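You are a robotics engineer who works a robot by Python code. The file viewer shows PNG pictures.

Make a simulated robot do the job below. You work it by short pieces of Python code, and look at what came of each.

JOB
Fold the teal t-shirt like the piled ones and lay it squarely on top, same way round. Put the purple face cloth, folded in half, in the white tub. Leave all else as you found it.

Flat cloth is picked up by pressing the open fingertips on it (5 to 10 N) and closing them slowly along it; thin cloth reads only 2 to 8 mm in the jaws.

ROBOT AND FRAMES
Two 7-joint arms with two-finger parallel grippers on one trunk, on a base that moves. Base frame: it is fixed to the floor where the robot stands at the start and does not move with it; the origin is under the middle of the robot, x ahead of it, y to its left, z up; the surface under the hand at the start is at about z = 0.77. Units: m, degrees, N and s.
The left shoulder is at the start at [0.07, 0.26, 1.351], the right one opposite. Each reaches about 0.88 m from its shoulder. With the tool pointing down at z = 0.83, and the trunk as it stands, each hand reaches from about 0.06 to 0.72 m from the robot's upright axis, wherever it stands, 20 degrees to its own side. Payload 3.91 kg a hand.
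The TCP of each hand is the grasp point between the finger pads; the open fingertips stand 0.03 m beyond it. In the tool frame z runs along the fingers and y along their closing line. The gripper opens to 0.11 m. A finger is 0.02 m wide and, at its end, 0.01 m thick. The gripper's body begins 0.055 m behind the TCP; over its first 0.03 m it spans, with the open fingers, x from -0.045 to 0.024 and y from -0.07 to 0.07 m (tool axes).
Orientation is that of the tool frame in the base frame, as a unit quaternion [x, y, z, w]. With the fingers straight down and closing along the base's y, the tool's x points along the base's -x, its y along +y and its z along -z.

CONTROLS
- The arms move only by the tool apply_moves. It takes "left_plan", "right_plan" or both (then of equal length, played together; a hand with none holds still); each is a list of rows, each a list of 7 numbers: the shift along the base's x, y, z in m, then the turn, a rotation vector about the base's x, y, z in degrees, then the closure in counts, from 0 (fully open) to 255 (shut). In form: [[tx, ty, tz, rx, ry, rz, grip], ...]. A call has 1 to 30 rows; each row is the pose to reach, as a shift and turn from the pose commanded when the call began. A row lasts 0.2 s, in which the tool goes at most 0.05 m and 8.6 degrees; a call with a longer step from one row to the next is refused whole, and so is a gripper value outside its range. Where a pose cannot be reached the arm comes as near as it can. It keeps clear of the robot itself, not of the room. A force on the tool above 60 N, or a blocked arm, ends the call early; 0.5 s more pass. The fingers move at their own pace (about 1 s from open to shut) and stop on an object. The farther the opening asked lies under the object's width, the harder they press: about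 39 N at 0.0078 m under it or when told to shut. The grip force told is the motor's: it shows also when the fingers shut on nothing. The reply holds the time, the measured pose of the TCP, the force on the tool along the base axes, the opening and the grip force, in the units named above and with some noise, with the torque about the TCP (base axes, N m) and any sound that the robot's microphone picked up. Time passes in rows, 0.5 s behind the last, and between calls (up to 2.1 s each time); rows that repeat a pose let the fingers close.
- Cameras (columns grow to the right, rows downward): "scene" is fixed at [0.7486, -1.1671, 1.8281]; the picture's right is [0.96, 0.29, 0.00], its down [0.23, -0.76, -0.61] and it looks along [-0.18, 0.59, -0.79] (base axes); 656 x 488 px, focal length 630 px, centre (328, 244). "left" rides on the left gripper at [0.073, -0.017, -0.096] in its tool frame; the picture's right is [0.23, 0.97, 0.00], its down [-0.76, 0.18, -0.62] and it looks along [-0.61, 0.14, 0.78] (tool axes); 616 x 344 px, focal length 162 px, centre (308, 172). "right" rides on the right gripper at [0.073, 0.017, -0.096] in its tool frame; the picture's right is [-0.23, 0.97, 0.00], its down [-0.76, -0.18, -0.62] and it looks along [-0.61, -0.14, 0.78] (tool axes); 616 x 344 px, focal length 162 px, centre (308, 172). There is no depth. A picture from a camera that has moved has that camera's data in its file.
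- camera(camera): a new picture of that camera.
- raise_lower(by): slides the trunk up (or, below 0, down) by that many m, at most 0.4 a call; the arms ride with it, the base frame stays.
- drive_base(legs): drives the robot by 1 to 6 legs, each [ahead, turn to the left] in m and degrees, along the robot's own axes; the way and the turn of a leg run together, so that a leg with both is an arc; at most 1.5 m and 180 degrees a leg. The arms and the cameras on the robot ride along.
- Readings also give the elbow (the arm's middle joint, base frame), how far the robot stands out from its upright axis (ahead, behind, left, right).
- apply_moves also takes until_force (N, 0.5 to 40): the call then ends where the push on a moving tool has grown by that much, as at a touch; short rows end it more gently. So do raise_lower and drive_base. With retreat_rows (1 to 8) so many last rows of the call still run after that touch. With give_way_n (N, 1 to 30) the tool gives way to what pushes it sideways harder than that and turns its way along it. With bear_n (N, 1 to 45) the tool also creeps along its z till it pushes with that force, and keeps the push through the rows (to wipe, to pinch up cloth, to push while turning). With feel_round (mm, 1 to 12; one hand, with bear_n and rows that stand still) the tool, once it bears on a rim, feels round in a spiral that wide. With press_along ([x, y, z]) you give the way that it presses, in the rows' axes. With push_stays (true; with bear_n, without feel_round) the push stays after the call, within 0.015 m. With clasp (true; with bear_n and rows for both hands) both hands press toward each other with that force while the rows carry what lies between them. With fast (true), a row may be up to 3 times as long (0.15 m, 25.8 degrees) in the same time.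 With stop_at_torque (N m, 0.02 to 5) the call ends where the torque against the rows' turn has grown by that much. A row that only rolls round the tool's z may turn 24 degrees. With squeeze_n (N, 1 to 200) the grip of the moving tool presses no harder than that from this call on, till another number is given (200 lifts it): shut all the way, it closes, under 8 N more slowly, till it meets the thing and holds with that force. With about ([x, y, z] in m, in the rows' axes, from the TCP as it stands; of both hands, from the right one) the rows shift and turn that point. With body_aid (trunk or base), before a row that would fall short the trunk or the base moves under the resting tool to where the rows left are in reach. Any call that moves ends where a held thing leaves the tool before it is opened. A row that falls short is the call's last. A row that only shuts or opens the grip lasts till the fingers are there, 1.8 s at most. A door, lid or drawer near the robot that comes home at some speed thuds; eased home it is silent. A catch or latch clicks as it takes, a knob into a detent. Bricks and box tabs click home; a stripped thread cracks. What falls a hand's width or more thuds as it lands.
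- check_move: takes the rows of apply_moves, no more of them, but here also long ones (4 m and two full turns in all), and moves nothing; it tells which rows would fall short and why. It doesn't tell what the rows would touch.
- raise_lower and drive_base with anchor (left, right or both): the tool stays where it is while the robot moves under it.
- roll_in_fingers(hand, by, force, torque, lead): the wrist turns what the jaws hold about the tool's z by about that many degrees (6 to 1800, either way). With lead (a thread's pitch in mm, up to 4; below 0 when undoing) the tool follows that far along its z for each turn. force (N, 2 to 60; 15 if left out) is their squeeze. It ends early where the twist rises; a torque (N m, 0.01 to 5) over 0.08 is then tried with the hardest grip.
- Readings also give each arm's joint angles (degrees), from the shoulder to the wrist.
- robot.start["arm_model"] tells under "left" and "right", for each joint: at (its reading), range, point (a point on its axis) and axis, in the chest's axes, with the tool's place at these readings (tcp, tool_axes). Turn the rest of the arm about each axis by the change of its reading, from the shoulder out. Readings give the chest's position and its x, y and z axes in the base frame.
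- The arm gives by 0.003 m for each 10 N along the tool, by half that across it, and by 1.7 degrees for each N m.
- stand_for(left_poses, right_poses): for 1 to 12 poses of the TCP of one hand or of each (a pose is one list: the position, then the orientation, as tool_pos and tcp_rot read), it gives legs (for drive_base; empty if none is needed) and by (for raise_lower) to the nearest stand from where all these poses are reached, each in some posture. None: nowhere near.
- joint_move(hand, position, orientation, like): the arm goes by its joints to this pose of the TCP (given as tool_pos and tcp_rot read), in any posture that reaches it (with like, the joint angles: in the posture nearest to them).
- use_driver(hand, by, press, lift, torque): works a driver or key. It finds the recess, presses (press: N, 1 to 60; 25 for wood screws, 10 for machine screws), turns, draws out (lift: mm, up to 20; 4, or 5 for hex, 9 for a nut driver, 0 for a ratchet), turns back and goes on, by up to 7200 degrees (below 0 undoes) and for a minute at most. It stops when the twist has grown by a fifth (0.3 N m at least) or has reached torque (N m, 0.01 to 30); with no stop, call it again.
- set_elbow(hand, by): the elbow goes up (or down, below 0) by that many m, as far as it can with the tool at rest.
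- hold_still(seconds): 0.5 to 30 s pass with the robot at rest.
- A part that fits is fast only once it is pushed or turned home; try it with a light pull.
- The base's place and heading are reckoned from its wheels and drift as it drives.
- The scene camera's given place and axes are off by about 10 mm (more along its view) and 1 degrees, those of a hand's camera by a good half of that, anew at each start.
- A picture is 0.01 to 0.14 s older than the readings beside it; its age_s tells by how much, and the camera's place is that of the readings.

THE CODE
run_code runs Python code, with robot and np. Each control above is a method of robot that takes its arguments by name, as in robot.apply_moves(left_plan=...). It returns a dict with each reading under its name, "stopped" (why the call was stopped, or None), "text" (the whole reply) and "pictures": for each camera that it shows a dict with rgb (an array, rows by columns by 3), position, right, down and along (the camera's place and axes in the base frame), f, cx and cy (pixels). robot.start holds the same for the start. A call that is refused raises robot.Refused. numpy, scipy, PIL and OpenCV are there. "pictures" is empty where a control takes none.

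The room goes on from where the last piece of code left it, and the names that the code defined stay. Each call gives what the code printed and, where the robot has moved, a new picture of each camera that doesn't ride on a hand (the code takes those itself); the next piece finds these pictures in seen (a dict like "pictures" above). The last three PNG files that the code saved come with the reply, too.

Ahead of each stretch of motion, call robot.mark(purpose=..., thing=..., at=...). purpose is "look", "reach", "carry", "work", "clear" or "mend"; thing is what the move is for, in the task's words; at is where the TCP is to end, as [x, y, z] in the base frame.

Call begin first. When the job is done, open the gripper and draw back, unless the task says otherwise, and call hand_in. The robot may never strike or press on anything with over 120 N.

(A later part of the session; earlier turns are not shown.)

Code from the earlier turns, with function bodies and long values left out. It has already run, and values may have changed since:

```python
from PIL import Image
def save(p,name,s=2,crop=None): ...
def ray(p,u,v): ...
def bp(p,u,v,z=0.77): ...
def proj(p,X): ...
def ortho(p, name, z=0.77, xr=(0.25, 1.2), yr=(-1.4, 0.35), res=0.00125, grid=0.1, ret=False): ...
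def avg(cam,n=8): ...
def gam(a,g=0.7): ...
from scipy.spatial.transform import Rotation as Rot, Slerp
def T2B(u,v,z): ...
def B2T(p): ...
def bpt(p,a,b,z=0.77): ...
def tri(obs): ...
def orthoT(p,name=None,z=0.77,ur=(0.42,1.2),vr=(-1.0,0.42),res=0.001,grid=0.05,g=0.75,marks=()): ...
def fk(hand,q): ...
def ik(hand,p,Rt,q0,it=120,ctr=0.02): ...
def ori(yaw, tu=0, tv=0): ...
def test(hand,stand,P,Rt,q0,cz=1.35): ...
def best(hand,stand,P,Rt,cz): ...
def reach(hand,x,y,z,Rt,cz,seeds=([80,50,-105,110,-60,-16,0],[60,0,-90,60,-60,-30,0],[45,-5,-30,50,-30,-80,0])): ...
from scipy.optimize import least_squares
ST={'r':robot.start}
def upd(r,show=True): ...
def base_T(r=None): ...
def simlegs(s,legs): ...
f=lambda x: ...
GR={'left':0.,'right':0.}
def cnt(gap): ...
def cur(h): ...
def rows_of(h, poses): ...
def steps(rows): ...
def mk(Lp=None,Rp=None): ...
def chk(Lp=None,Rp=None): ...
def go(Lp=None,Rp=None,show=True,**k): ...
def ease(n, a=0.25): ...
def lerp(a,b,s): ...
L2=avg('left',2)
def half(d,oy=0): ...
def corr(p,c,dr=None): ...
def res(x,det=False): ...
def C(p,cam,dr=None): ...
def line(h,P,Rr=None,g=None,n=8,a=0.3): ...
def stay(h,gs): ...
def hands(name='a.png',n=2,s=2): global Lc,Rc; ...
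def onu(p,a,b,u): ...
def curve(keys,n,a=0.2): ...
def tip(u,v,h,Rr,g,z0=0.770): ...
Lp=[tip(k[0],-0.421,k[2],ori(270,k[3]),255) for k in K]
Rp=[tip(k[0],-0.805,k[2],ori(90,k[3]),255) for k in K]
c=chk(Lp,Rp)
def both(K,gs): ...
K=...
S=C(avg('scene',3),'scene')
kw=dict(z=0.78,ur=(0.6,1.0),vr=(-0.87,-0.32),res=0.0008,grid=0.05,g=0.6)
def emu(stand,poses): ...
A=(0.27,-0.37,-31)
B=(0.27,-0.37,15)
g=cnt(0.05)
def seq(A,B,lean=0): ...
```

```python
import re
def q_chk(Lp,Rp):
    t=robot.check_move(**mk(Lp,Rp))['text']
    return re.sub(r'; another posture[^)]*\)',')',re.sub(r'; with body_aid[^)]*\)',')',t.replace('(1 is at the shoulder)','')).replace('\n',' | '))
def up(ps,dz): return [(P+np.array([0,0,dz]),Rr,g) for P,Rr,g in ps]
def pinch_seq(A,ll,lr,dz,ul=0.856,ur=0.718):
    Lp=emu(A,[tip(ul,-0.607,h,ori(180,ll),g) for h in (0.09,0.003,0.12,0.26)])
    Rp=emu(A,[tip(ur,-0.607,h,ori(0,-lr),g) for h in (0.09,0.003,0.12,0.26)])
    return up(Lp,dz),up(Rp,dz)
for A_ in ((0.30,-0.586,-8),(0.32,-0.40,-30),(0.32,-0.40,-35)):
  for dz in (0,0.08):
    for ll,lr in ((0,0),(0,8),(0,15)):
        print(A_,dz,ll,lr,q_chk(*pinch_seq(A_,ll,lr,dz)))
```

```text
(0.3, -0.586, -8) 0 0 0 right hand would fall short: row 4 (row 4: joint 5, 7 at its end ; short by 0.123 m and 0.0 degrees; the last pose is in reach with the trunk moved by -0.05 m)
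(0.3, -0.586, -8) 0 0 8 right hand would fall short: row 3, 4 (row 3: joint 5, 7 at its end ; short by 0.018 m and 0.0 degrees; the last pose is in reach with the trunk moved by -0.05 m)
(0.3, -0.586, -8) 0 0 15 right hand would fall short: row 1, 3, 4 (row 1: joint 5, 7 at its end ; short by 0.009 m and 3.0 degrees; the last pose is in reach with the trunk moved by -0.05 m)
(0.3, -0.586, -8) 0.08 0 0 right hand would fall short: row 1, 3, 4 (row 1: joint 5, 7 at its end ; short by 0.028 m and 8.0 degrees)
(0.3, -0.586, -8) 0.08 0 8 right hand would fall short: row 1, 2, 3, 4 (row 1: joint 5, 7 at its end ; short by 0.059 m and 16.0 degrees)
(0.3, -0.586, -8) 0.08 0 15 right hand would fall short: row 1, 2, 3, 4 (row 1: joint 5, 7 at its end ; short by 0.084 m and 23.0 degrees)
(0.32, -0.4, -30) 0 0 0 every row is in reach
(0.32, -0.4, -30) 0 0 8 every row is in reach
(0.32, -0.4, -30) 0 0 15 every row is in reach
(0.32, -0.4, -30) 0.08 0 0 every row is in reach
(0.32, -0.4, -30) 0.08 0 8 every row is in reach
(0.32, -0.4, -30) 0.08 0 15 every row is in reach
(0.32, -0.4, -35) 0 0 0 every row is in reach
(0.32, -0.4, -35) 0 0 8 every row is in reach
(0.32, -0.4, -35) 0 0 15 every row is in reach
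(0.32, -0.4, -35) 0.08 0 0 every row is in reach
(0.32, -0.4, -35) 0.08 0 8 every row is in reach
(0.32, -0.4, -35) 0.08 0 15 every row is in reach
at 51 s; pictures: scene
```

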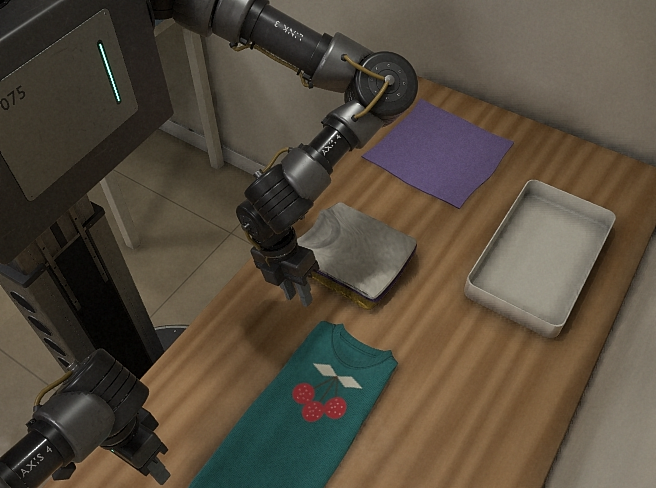

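```python
def lay_seq(B,lean,dz,t0=20,t1=28):
    K=[(0.55,0.30,t0),(0.58,0.25,t0),(0.66,0.165,(t0+t1)/2),(0.755,0.07,t1)]
    return up(emu(B,[tip(k[0],-0.171,k[1],ori(270,k[2],lean),g) for k in K]),dz),up(emu(B,[tip(k[0],-0.309,k[1],ori(90,k[2],-lean),g) for k in K]),dz)
for su,sv in ((0.32,-0.40),(0.30,-0.40),(0.32,-0.36)):
  for hb in (10,16,22):
    for dz in (0,0.06):
      for lean in (0,6):
        a=pinch_seq((su,sv,-33),0,0,dz); b=lay_seq((su,sv,hb),lean,dz)
        print(su,sv,hb,dz,lean,q_chk(a[0]+b[0],a[1]+b[1]).replace('hand would fall short',''))
```

```text
0.32 -0.4 10 0 0 every row is in reach
0.32 -0.4 10 0 6 every row is in reach
0.32 -0.4 10 0.06 0 every row is in reach
0.32 -0.4 10 0.06 6 every row is in reach
0.32 -0.4 16 0 0 right : row 8 (row 8: the arm would meet the other arm; short by 0.007 m and 0.0 degrees)
0.32 -0.4 16 0 6 every row is in reach
0.32 -0.4 16 0.06 0 every row is in reach
0.32 -0.4 16 0.06 6 every row is in reach
0.32 -0.4 22 0 0 left : row 8 (row 8: joint 3 at its end ; short by 0.023 m and 1.0 degrees)
0.32 -0.4 22 0 6 left : row 8 (row 8: joint 3 at its end ; short by 0.016 m and 0.0 degrees)
0.32 -0.4 22 0.06 0 every row is in reach
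0.32 -0.4 22 0.06 6 every row is in reach
0.3 -0.4 10 0 0 every row is in reach
0.3 -0.4 10 0 6 every row is in reach
0.3 -0.4 10 0.06 0 every row is in reach
0.3 -0.4 10 0.06 6 every row is in reach
0.3 -0.4 16 0 0 left : row 8 (row 8: the arm would meet the other arm; short by 0.033 m and 1.0 degrees)
0.3 -0.4 16 0 6 left : row 8 (row 8: joint 3 at its end ; short by 0.007 m and 0.0 degrees)
0.3 -0.4 16 0.06 0 every row is in reach
0.3 -0.4 16 0.06 6 every row is in reach
0.3 -0.4 22 0 0 left : row 8 (row 8: joint 2, 3 at its end ; short by 0.039 m and 1.0 degrees) | right : row 8 (row 8: the arm would meet the other arm; short by 0.034 m and 1.0 degrees)
0.3 -0.4 22 0 6 left : row 8 (row 8: joint 3 at its end ; short by 0.033 m and 1.0 degrees)
0.3 -0.4 22 0.06 0 left : row 8 (row 8: joint 2, 3 at its end ; short by 0.02 m and 1.0 degrees; the last pose is in reach with the trunk moved by -0.1 m) | right : row 8 (row 8: the arm would meet the other arm; short by 0.01 m and 0.0 degrees)
0.3 -0.4 22 0.06 6 left : row 8 (row 8: joint 3 at its end ; short by 0.013 m and 1.0 degrees)
0.32 -0.36 10 0 0 every row is in reach
0.32 -0.36 10 0 6 every row is in reach
0.32 -0.36 10 0.06 0 every row is in reach
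0.32 -0.36 10 0.06 6 every row is in reach
0.32 -0.36 16 0 0 right : row 8 (row 8: the arm would meet the other arm; short by 0.006 m and 0.0 degrees)
0.32 -0.36 16 0 6 every row is in reach
0.32 -0.36 16 0.06 0 every row is in reach
0.32 -0.36 16 0.06 6 every row is in reach
0.32 -0.36 22 0 0 left : row 8 (row 8: joint 2, 3 at its end ; short by 0.025 m and 1.0 degrees; the last pose is in reach with the trunk moved by -0.1 m)
0.32 -0.36 22 0 6 left : row 8 (row 8: joint 2, 3 at its end ; short by 0.016 m and 1.0 degrees; the last pose is in reach with the trunk moved by -0.05 m)
0.32 -0.36 22 0.06 0 left : row 8 (row 8: joint 2, 3 at its end ; short by 0.007 m and 0.0 degrees; the last pose is in reach with the trunk moved by -0.05 m)
0.32 -0.36 22 0.06 6 every row is in reach
at 51 s; pictures: scene
```

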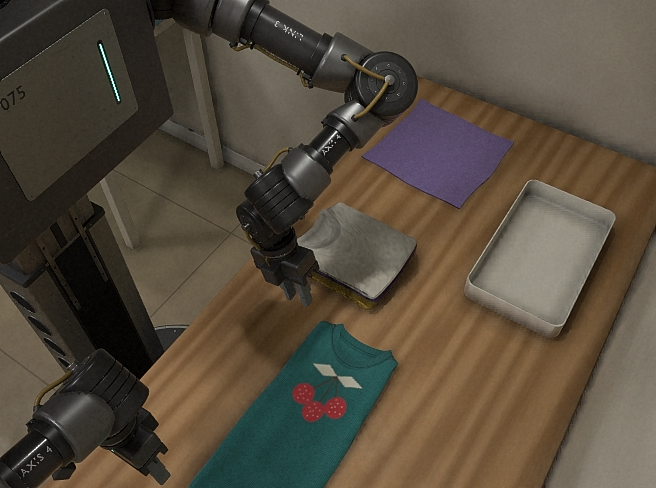

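```python
kw=dict(z=0,ur=(-1.3,0.9),vr=(-2.2,0.4),res=0.004,grid=0.2,g=0.6)
Image.fromarray(np.vstack([np.hstack([orthoT(C(L2,'left'),**kw),orthoT(Lc,**kw)]),np.hstack([orthoT(Rc,**kw),orthoT(S,**kw)])])).save('a.png')
print(B2T(ST['r']['right_elbow']),B2T(ST['r']['left_elbow']),ST['r']['stands out'])
```

```text
[ 0.66671249 -1.02901868  1.179     ] [ 0.69166766 -0.21542712  1.214     ] [0.49, 0.28, 0.42, 0.54]
at 51 s; pictures: a.png
```

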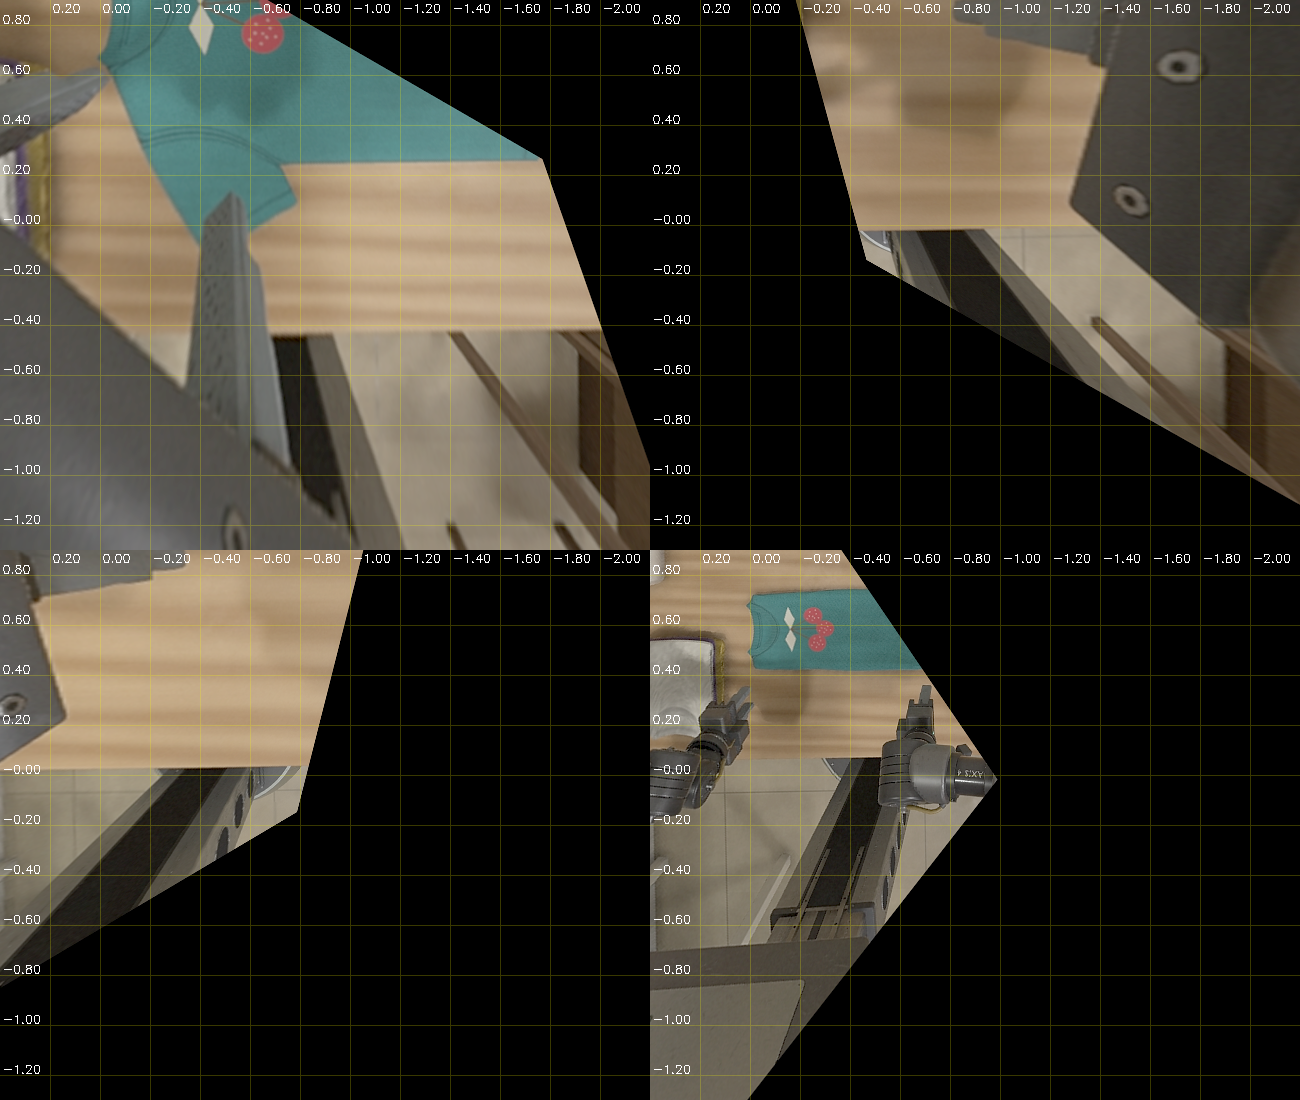

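```python
s0=base_T(); goal=np.array([0.32,-0.39,-33])
f=lambda x:(simlegs(s0,[[0.0,x[0]],[x[1],0],[0.02,x[2]]])-goal)*[1,1,0.01]
x_=least_squares(f,[-95,-0.2,60]).x; legs=[[0.0,float(round(x_[0],1))],[float(round(x_[1],3)),0],[0.02,float(round(x_[2],1))]]; print(s0,legs)
robot.mark(purpose='reach',thing='teal t-shirt',at=T2B(0.856,-0.607,0.805).tolist())
r=upd(robot.drive_base(legs=legs)); print(base_T())
hands(); S=C(avg('scene',3),'scene')
kw=dict(z=0.78,ur=(0.48,1.0),vr=(-0.97,-0.32),res=0.001,grid=0.05,g=0.6)
Image.fromarray(np.vstack([np.hstack([orthoT(Lc,**kw),orthoT(Rc,**kw)]),np.hstack([orthoT(S,**kw),orthoT(S,**kw)*0])])).save('b.png')
```

```text
[ 0.30244913 -0.58551132  3.5       ] [[0.0, -95.9], [-0.213, 0], [0.02, 59.4]]
t=59.1 stop=None
 l T=[0.7042, -0.4708, 0.8887] F=[1.4, 0.8, 0.2] gap=0.0284 gf=0.1 q=[69, 17, -114, 120, -76, -47, 100]
 r T=[0.4749, -0.7772, 0.8888] F=[0.2, 0.4, -0.6] gap=0.0282 gf=0.0 q=[58, 37, -100, 127, -83, -53, 94]
[  0.31762758  -0.38535804 -33.6       ]
at 59 s; pictures: scene, a.png, b.png
```

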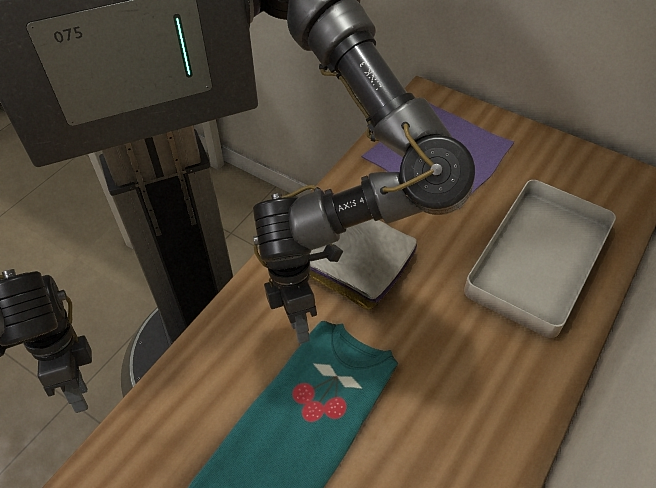

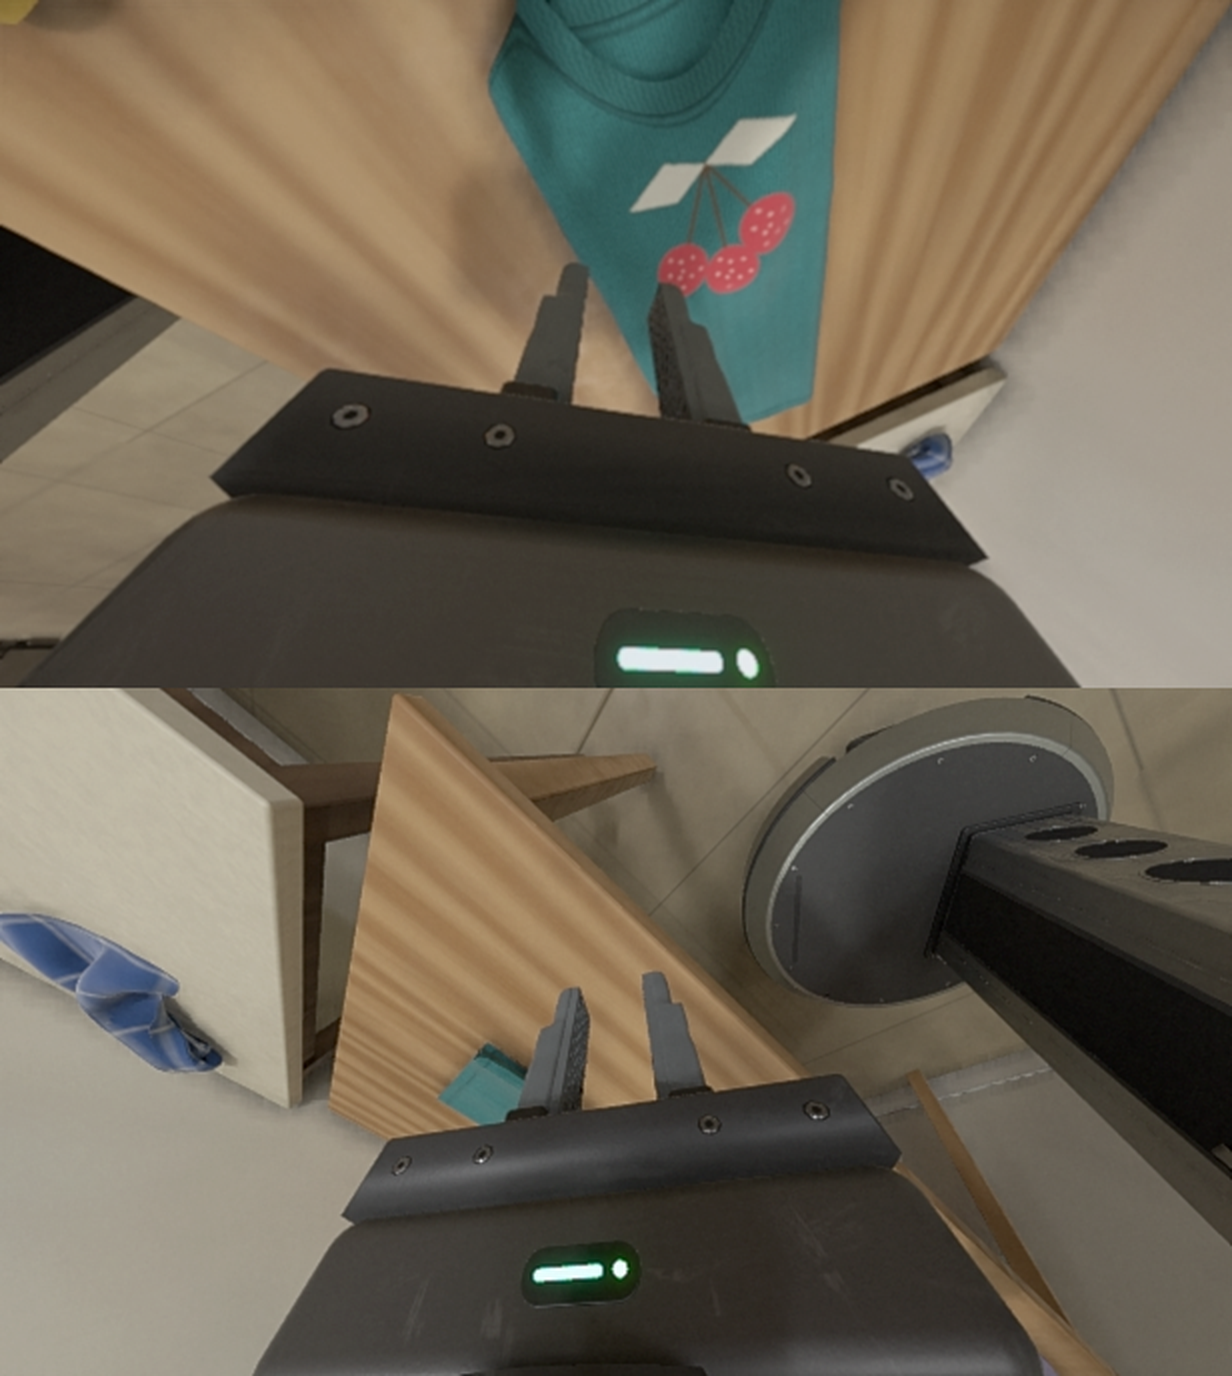

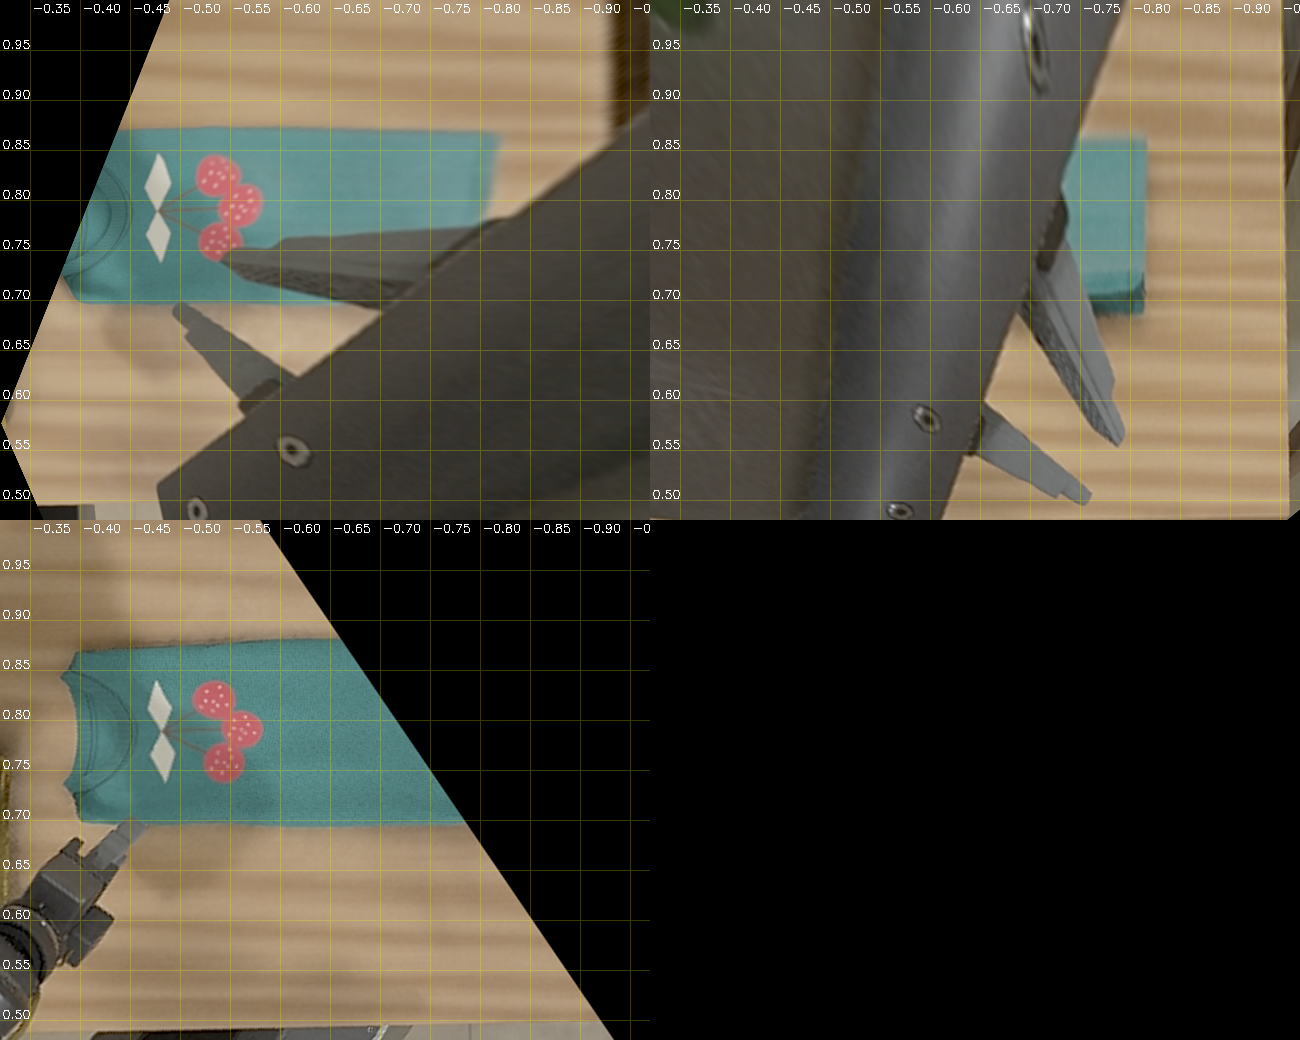

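```python
g=cnt(0.055)
Lp=line('left',(0.856,-0.604,0.87),ori(180),g,n=16); Rp=line('right',(0.716,-0.604,0.87),ori(0,-3),g,n=16)
c=chk(Lp,Rp)
if 'every row' in c['text']:
    robot.mark(purpose='reach',thing='teal t-shirt',at=T2B(0.856,-0.604,0.805).tolist())
    go(Lp,Rp); hands()
    kw=dict(z=0.778,ur=(0.62,0.95),vr=(-0.9,-0.32),res=0.0006,grid=0.02,g=0.6,marks=[(0.856,-0.604),(0.716,-0.604)])
    Image.fromarray(np.vstack([orthoT(Lc,**kw),orthoT(Rc,**kw)])).save('b.png')
```

```text
{'left_plan': (16, (np.float64(0.0162), np.float64(4.4))), 'right_plan': (16, (np.float64(0.0237), np.float64(4.37)))}
every row is in reach
t=62.8 stop=None
 l T=[0.8567, -0.6043, 0.8705] F=[0.4, -0.1, -0.1] gap=0.0532 gf=0.0 q=[78, 5, -118, 62, -58, 2, 4]
 r T=[0.7156, -0.6037, 0.8697] F=[0.2, -0.4, -0.5] gap=0.0562 gf=0.2 q=[69, -6, -106, 74, -69, -18, 136]
  > left joints allow a turn about the tool's z of: [190.0, -190.0]
  > right joints allow a turn about the tool's z of: [40.0, -330.0]
at 63 s; pictures: scene, a.png, b.png
```

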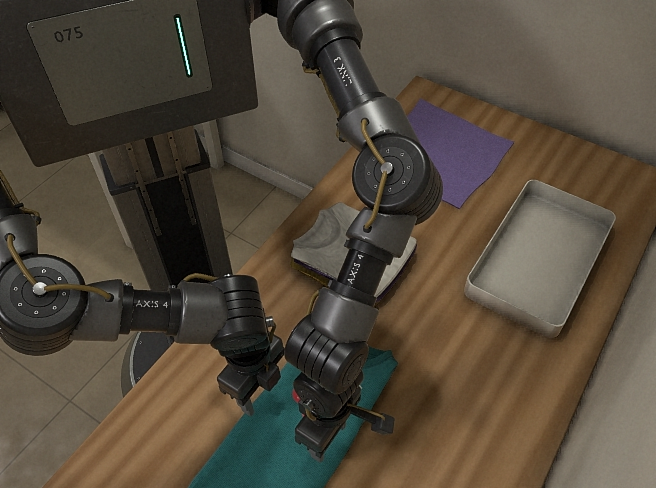

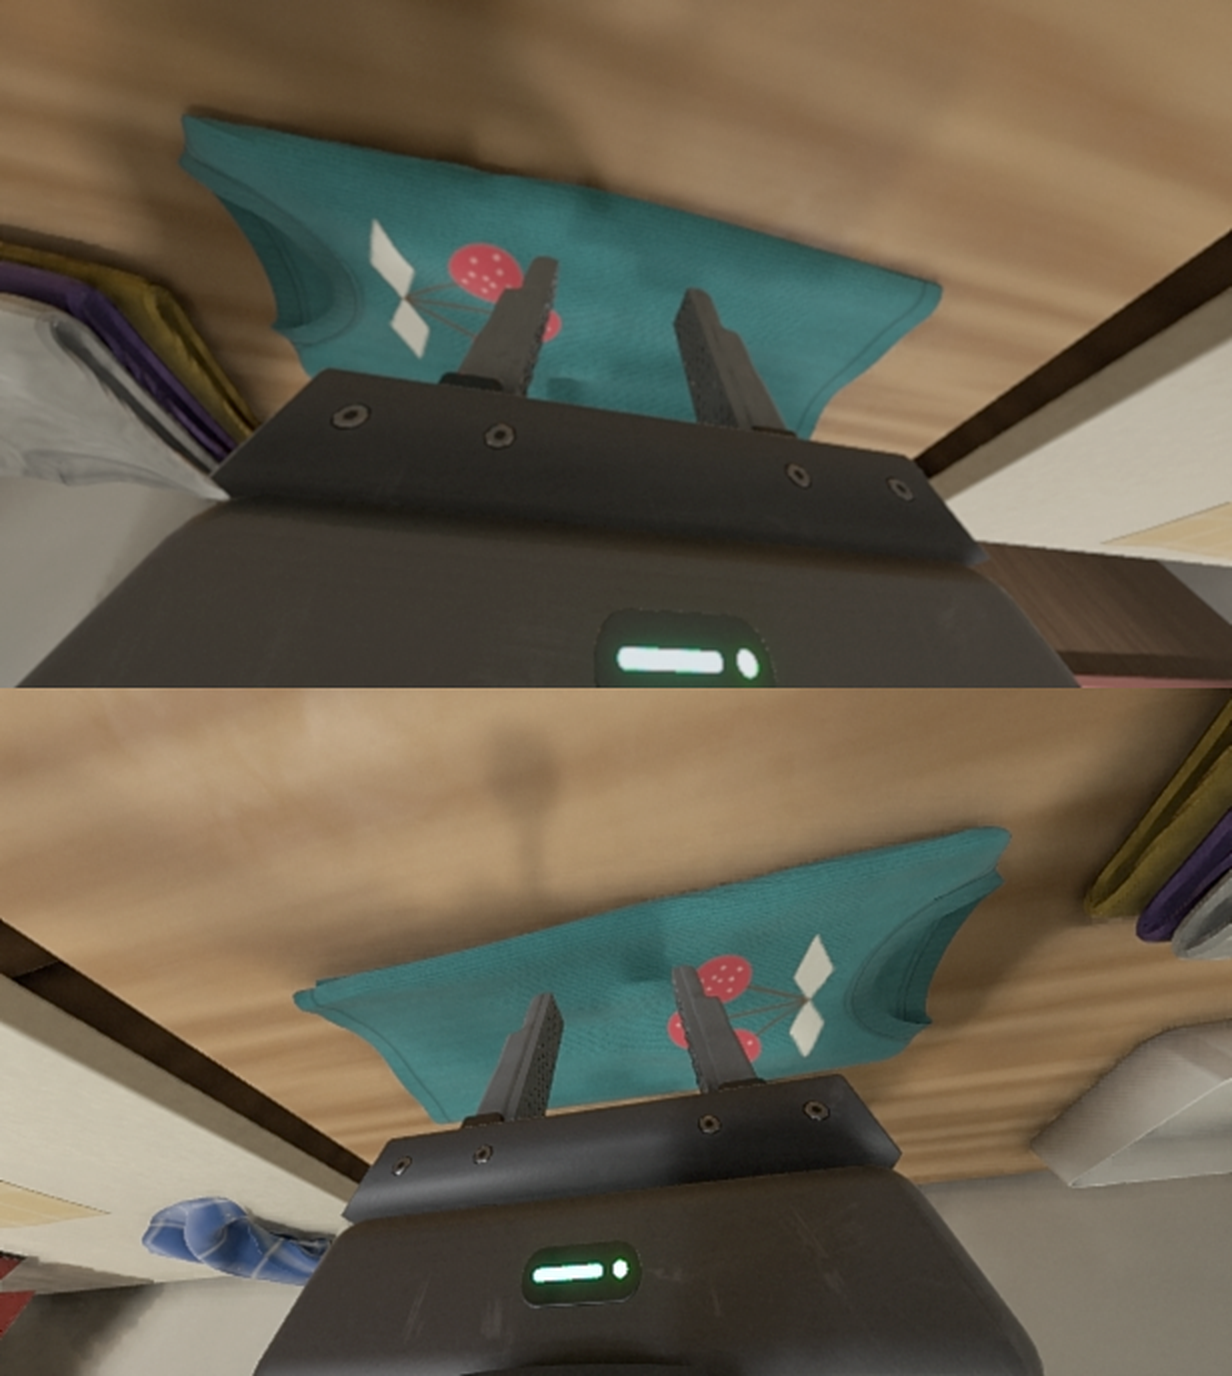

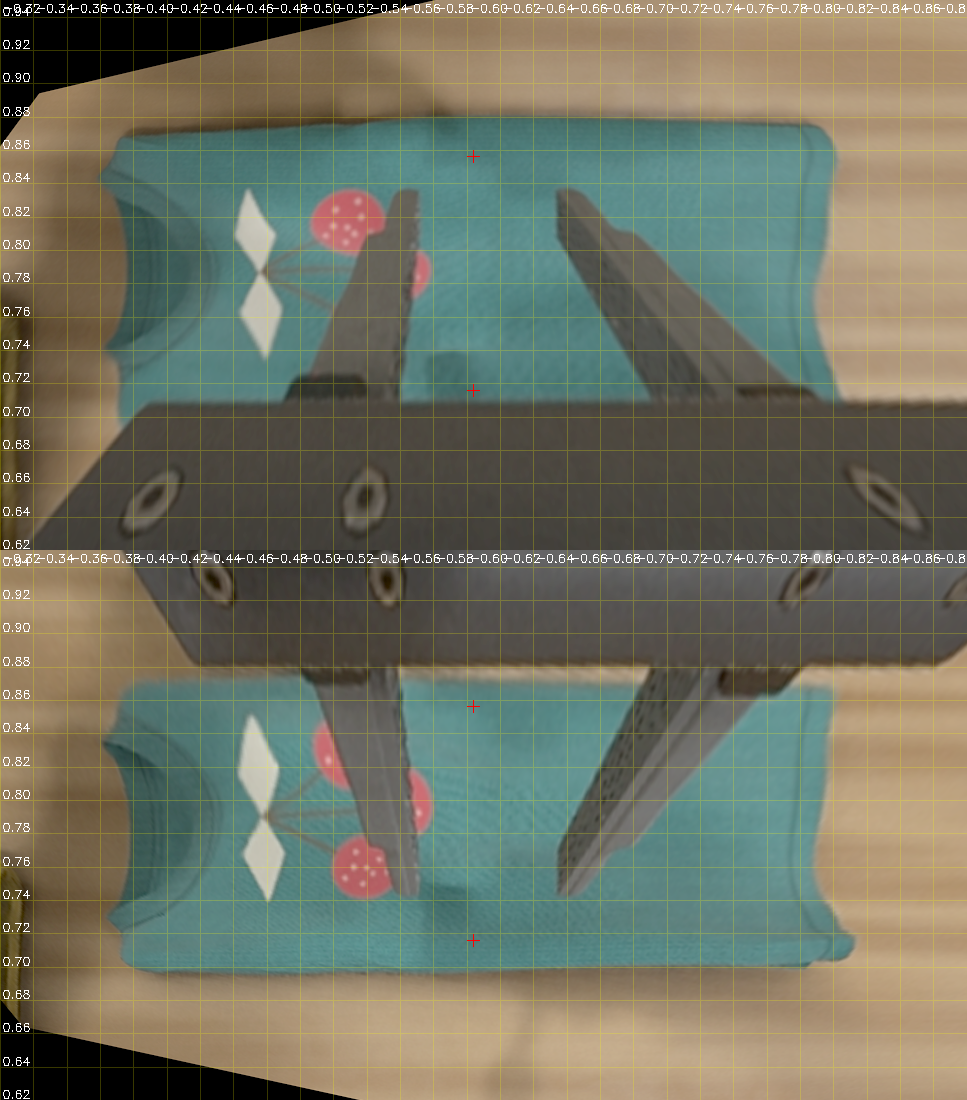

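```python
go(line('left',(0.857,-0.605,0.811),ori(180),n=5),line('right',(0.717,-0.605,0.811),ori(0,-2),n=5),show=False)
g=GR['left']
r=upd(robot.apply_moves(left_plan=stay('left',[g]*5),right_plan=stay('right',[g]*5),bear_n=8))
if min(r['left_contact_force'][2],r['right_contact_force'][2])>4.5:
    gs=list(np.linspace(g,255,6)[1:])+[255]
    r=upd(robot.apply_moves(left_plan=stay('left',gs),right_plan=stay('right',gs),bear_n=8)); GR['left']=GR['right']=255.
hands()
```

```text
t=66.3 stop=None
 l T=[0.8563, -0.6046, 0.804] F=[0.3, 0.3, 7.1] gap=0.0532 gf=0.2 q=[70, 0, -122, 47, -53, 5, -2]
 r T=[0.7179, -0.6045, 0.8048] F=[-0.1, -0.7, 7.4] gap=0.0528 gf=0.4 q=[63, -10, -110, 60, -62, -17, 126]
  > left joints allow a turn about the tool's z of: [190.0, -320.0]
  > right joints allow a turn about the tool's z of: [110.0, -320.0]
t=69.2 stop=None
 l T=[0.8563, -0.6053, 0.8041] F=[-0.6, -0.2, 6.0] gap=0.0054 gf=39.0 q=[70, 0, -122, 46, -53, 5, -2]
 r T=[0.7183, -0.605, 0.8053] F=[-0.3, -1.1, 8.8] gap=0.0068 gf=25.0 q=[63, -9, -110, 60, -62, -17, 126]
  > left joints allow a turn about the tool's z of: [190.0, -320.0]
  > right joints allow a turn about the tool's z of: [110.0, -320.0]
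at 69 s; pictures: scene, a.png
```

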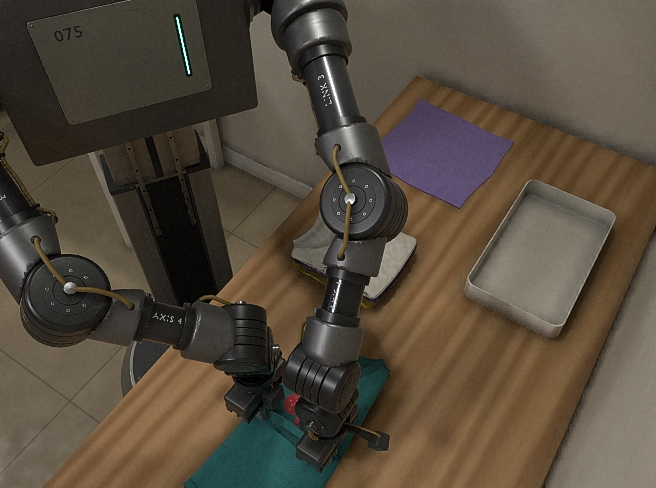

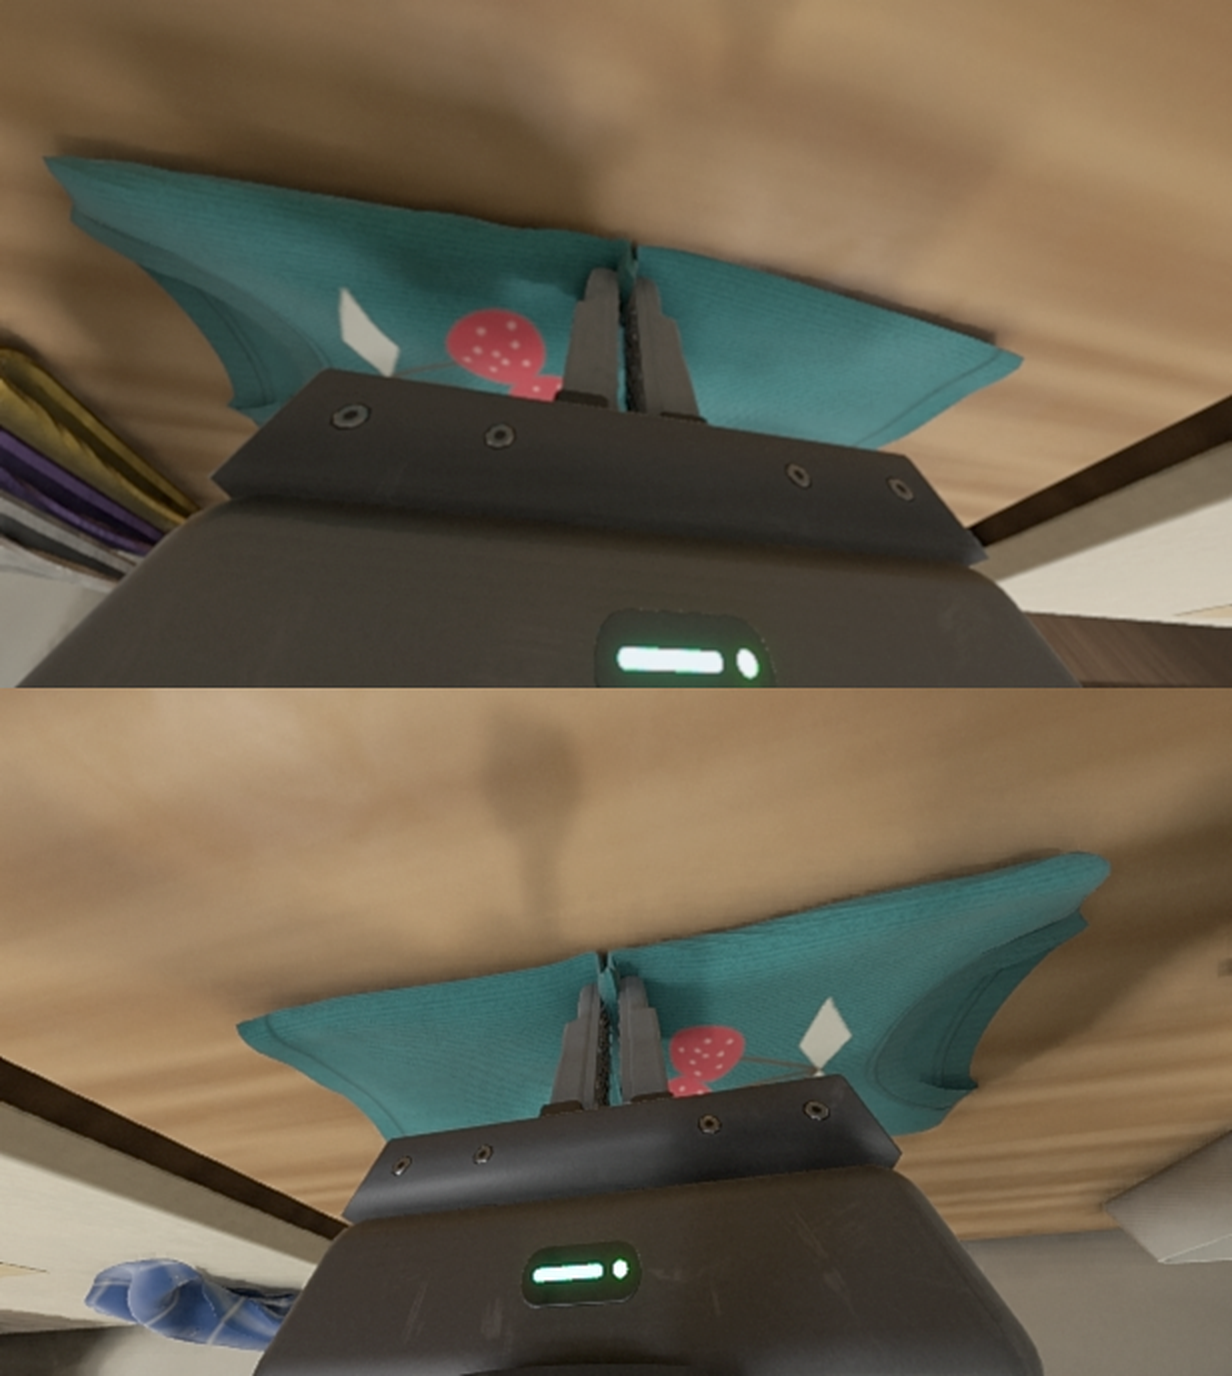

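```python
def pair(cu,cv,h,psi,tl,g,d=0.139,lean=0):
    # psi: 0 = hands side by side along v (left at +v), -90 = left hand far; tl: lean of the hands' tops along the travel axis
    Rz=Rot.from_euler('z',psi,degrees=True); e=Rz.apply([0,1,0])
    return (tip(cu+e[0]*d/2,cv+e[1]*d/2,h,Rz*ori(270,tl,lean),g),tip(cu-e[0]*d/2,cv-e[1]*d/2,h,Rz*ori(90,tl,-lean),g))
K=curve([(0.7875,-0.605,0.005,-90,0,0),(0.787,-0.605,0.08,-90,0,1),(0.78,-0.603,0.17,-90,0,2),(0.755,-0.59,0.235,-82,4,3),(0.70,-0.545,0.275,-65,12,4),(0.64,-0.485,0.285,-46,20,4)],28,0.25)
PP=[pair(k[0],k[1],k[2],k[3],k[4],255,lean=k[5]) for k in K]; Lp=[p[0] for p in PP]; Rp=[p[1] for p in PP]
c=chk(Lp,Rp)
if 'every row' in c['text']:
    robot.mark(purpose='carry',thing='teal t-shirt',at=T2B(0.76,-0.17,0.86).tolist())
    go(Lp,Rp); hands(); S=C(avg('scene',3),'scene'); save(gam(S['rgb'],0.6),'b.png',4,(150,170,450,450))
```

```text
{'left_plan': (28, (np.float64(0.0219), np.float64(4.38))), 'right_plan': (28, (np.float64(0.0185), np.float64(4.47)))}
every row is in reach
t=75.1 stop=None
 l T=[0.699, -0.4423, 1.0795] F=[-1.1, -1.5, -0.8] gap=0.0054 gf=39.1 q=[100, 24, -110, 126, -69, 18, 88]
 r T=[0.5951, -0.5421, 1.0791] F=[0.5, 0.1, -1.0] gap=0.0066 gf=24.3 q=[93, 2, -99, 116, -65, 12, 128]
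  > left joints allow a turn about the tool's z of: [260.0, -80.0]
  > right joints allow a turn about the tool's z of: [40.0, -300.0]
at 76 s; pictures: scene, a.png, b.png
```

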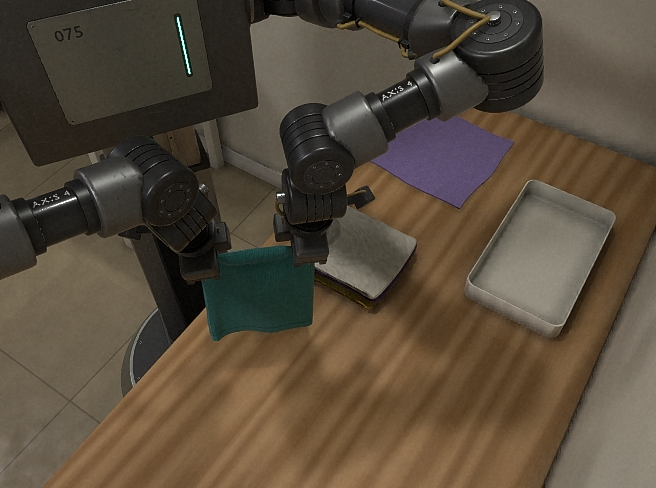

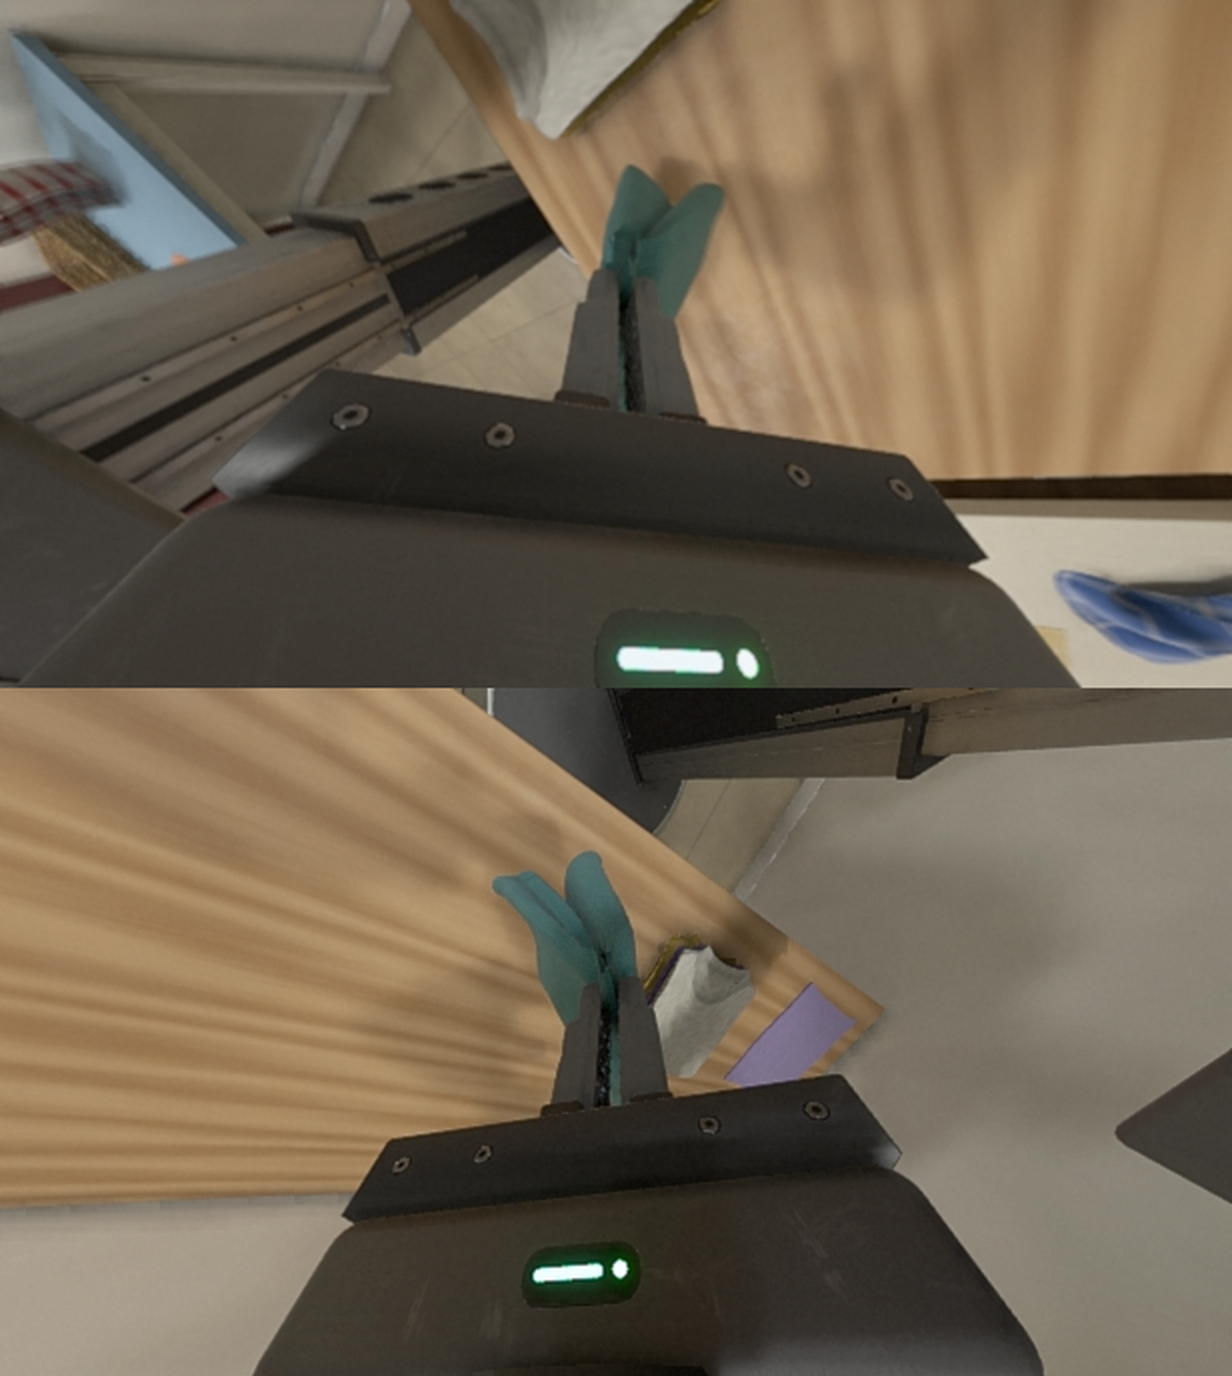

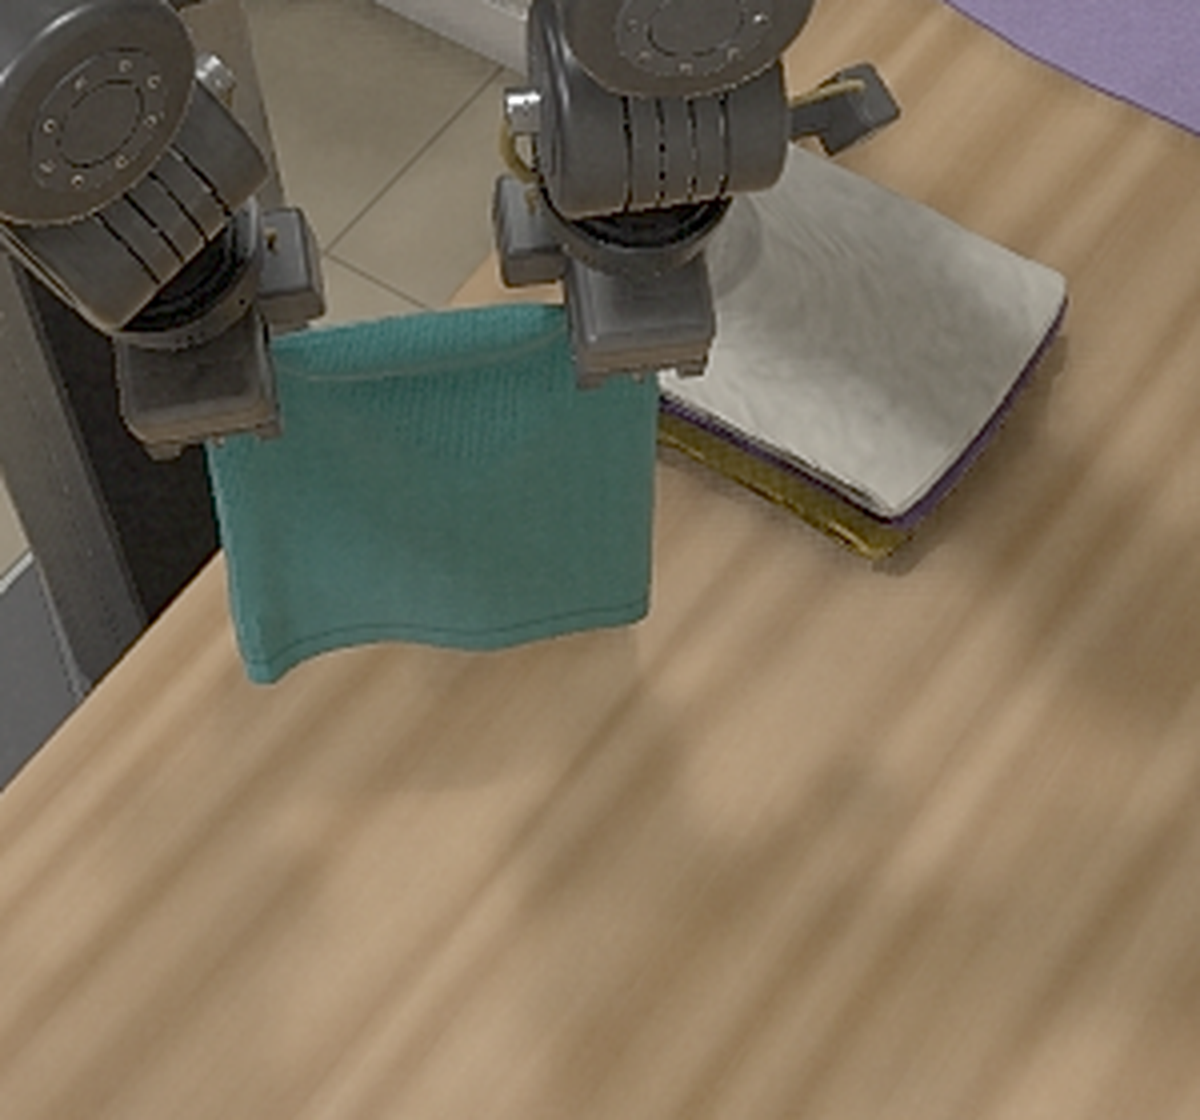

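```python
print('hem L',tri([(S,150+645/4,170+618/4),(Lc,722/2,188/2)]))
print('hem R',tri([(S,150+262/4,170+682/4),(Rc,495/2,(884-688)/2)]))
robot.mark(purpose='carry',thing='teal t-shirt',at=T2B(0.76,-0.17,0.86).tolist())
r=upd(robot.drive_base(legs=[[0,44.0]])); print(base_T())
hands(); S=C(avg('scene',3),'scene')
kw=dict(z=0.822,ur=(0.45,0.85),vr=(-0.42,-0.06),res=0.0007,grid=0.02,g=0.7)
Image.fromarray(np.hstack([orthoT(Lc,**kw),orthoT(Rc,**kw),orthoT(S,**kw)])).save('b.png')
```

```text
hem L (array([ 0.7083, -0.445 ,  0.8366]), [array([0.7, 0.3]), array([-0.6,  0.6])])
hem R (array([ 0.5969, -0.5769,  0.8642]), [array([ 1.2, -0.9]), array([-1.4, -1.3])])
t=78.7 stop=None
 l T=[0.6324, -0.1655, 1.0801] F=[0.1, -1.5, -0.8] gap=0.0052 gf=38.6 q=[100, 24, -110, 126, -69, 18, 88]
 r T=[0.6267, -0.3094, 1.0788] F=[-0.1, 0.6, -1.1] gap=0.0064 gf=23.4 q=[93, 2, -99, 116, -66, 13, 127]
[ 0.31689213 -0.39026916 10.1       ]
at 81 s; pictures: scene, a.png, b.png
```

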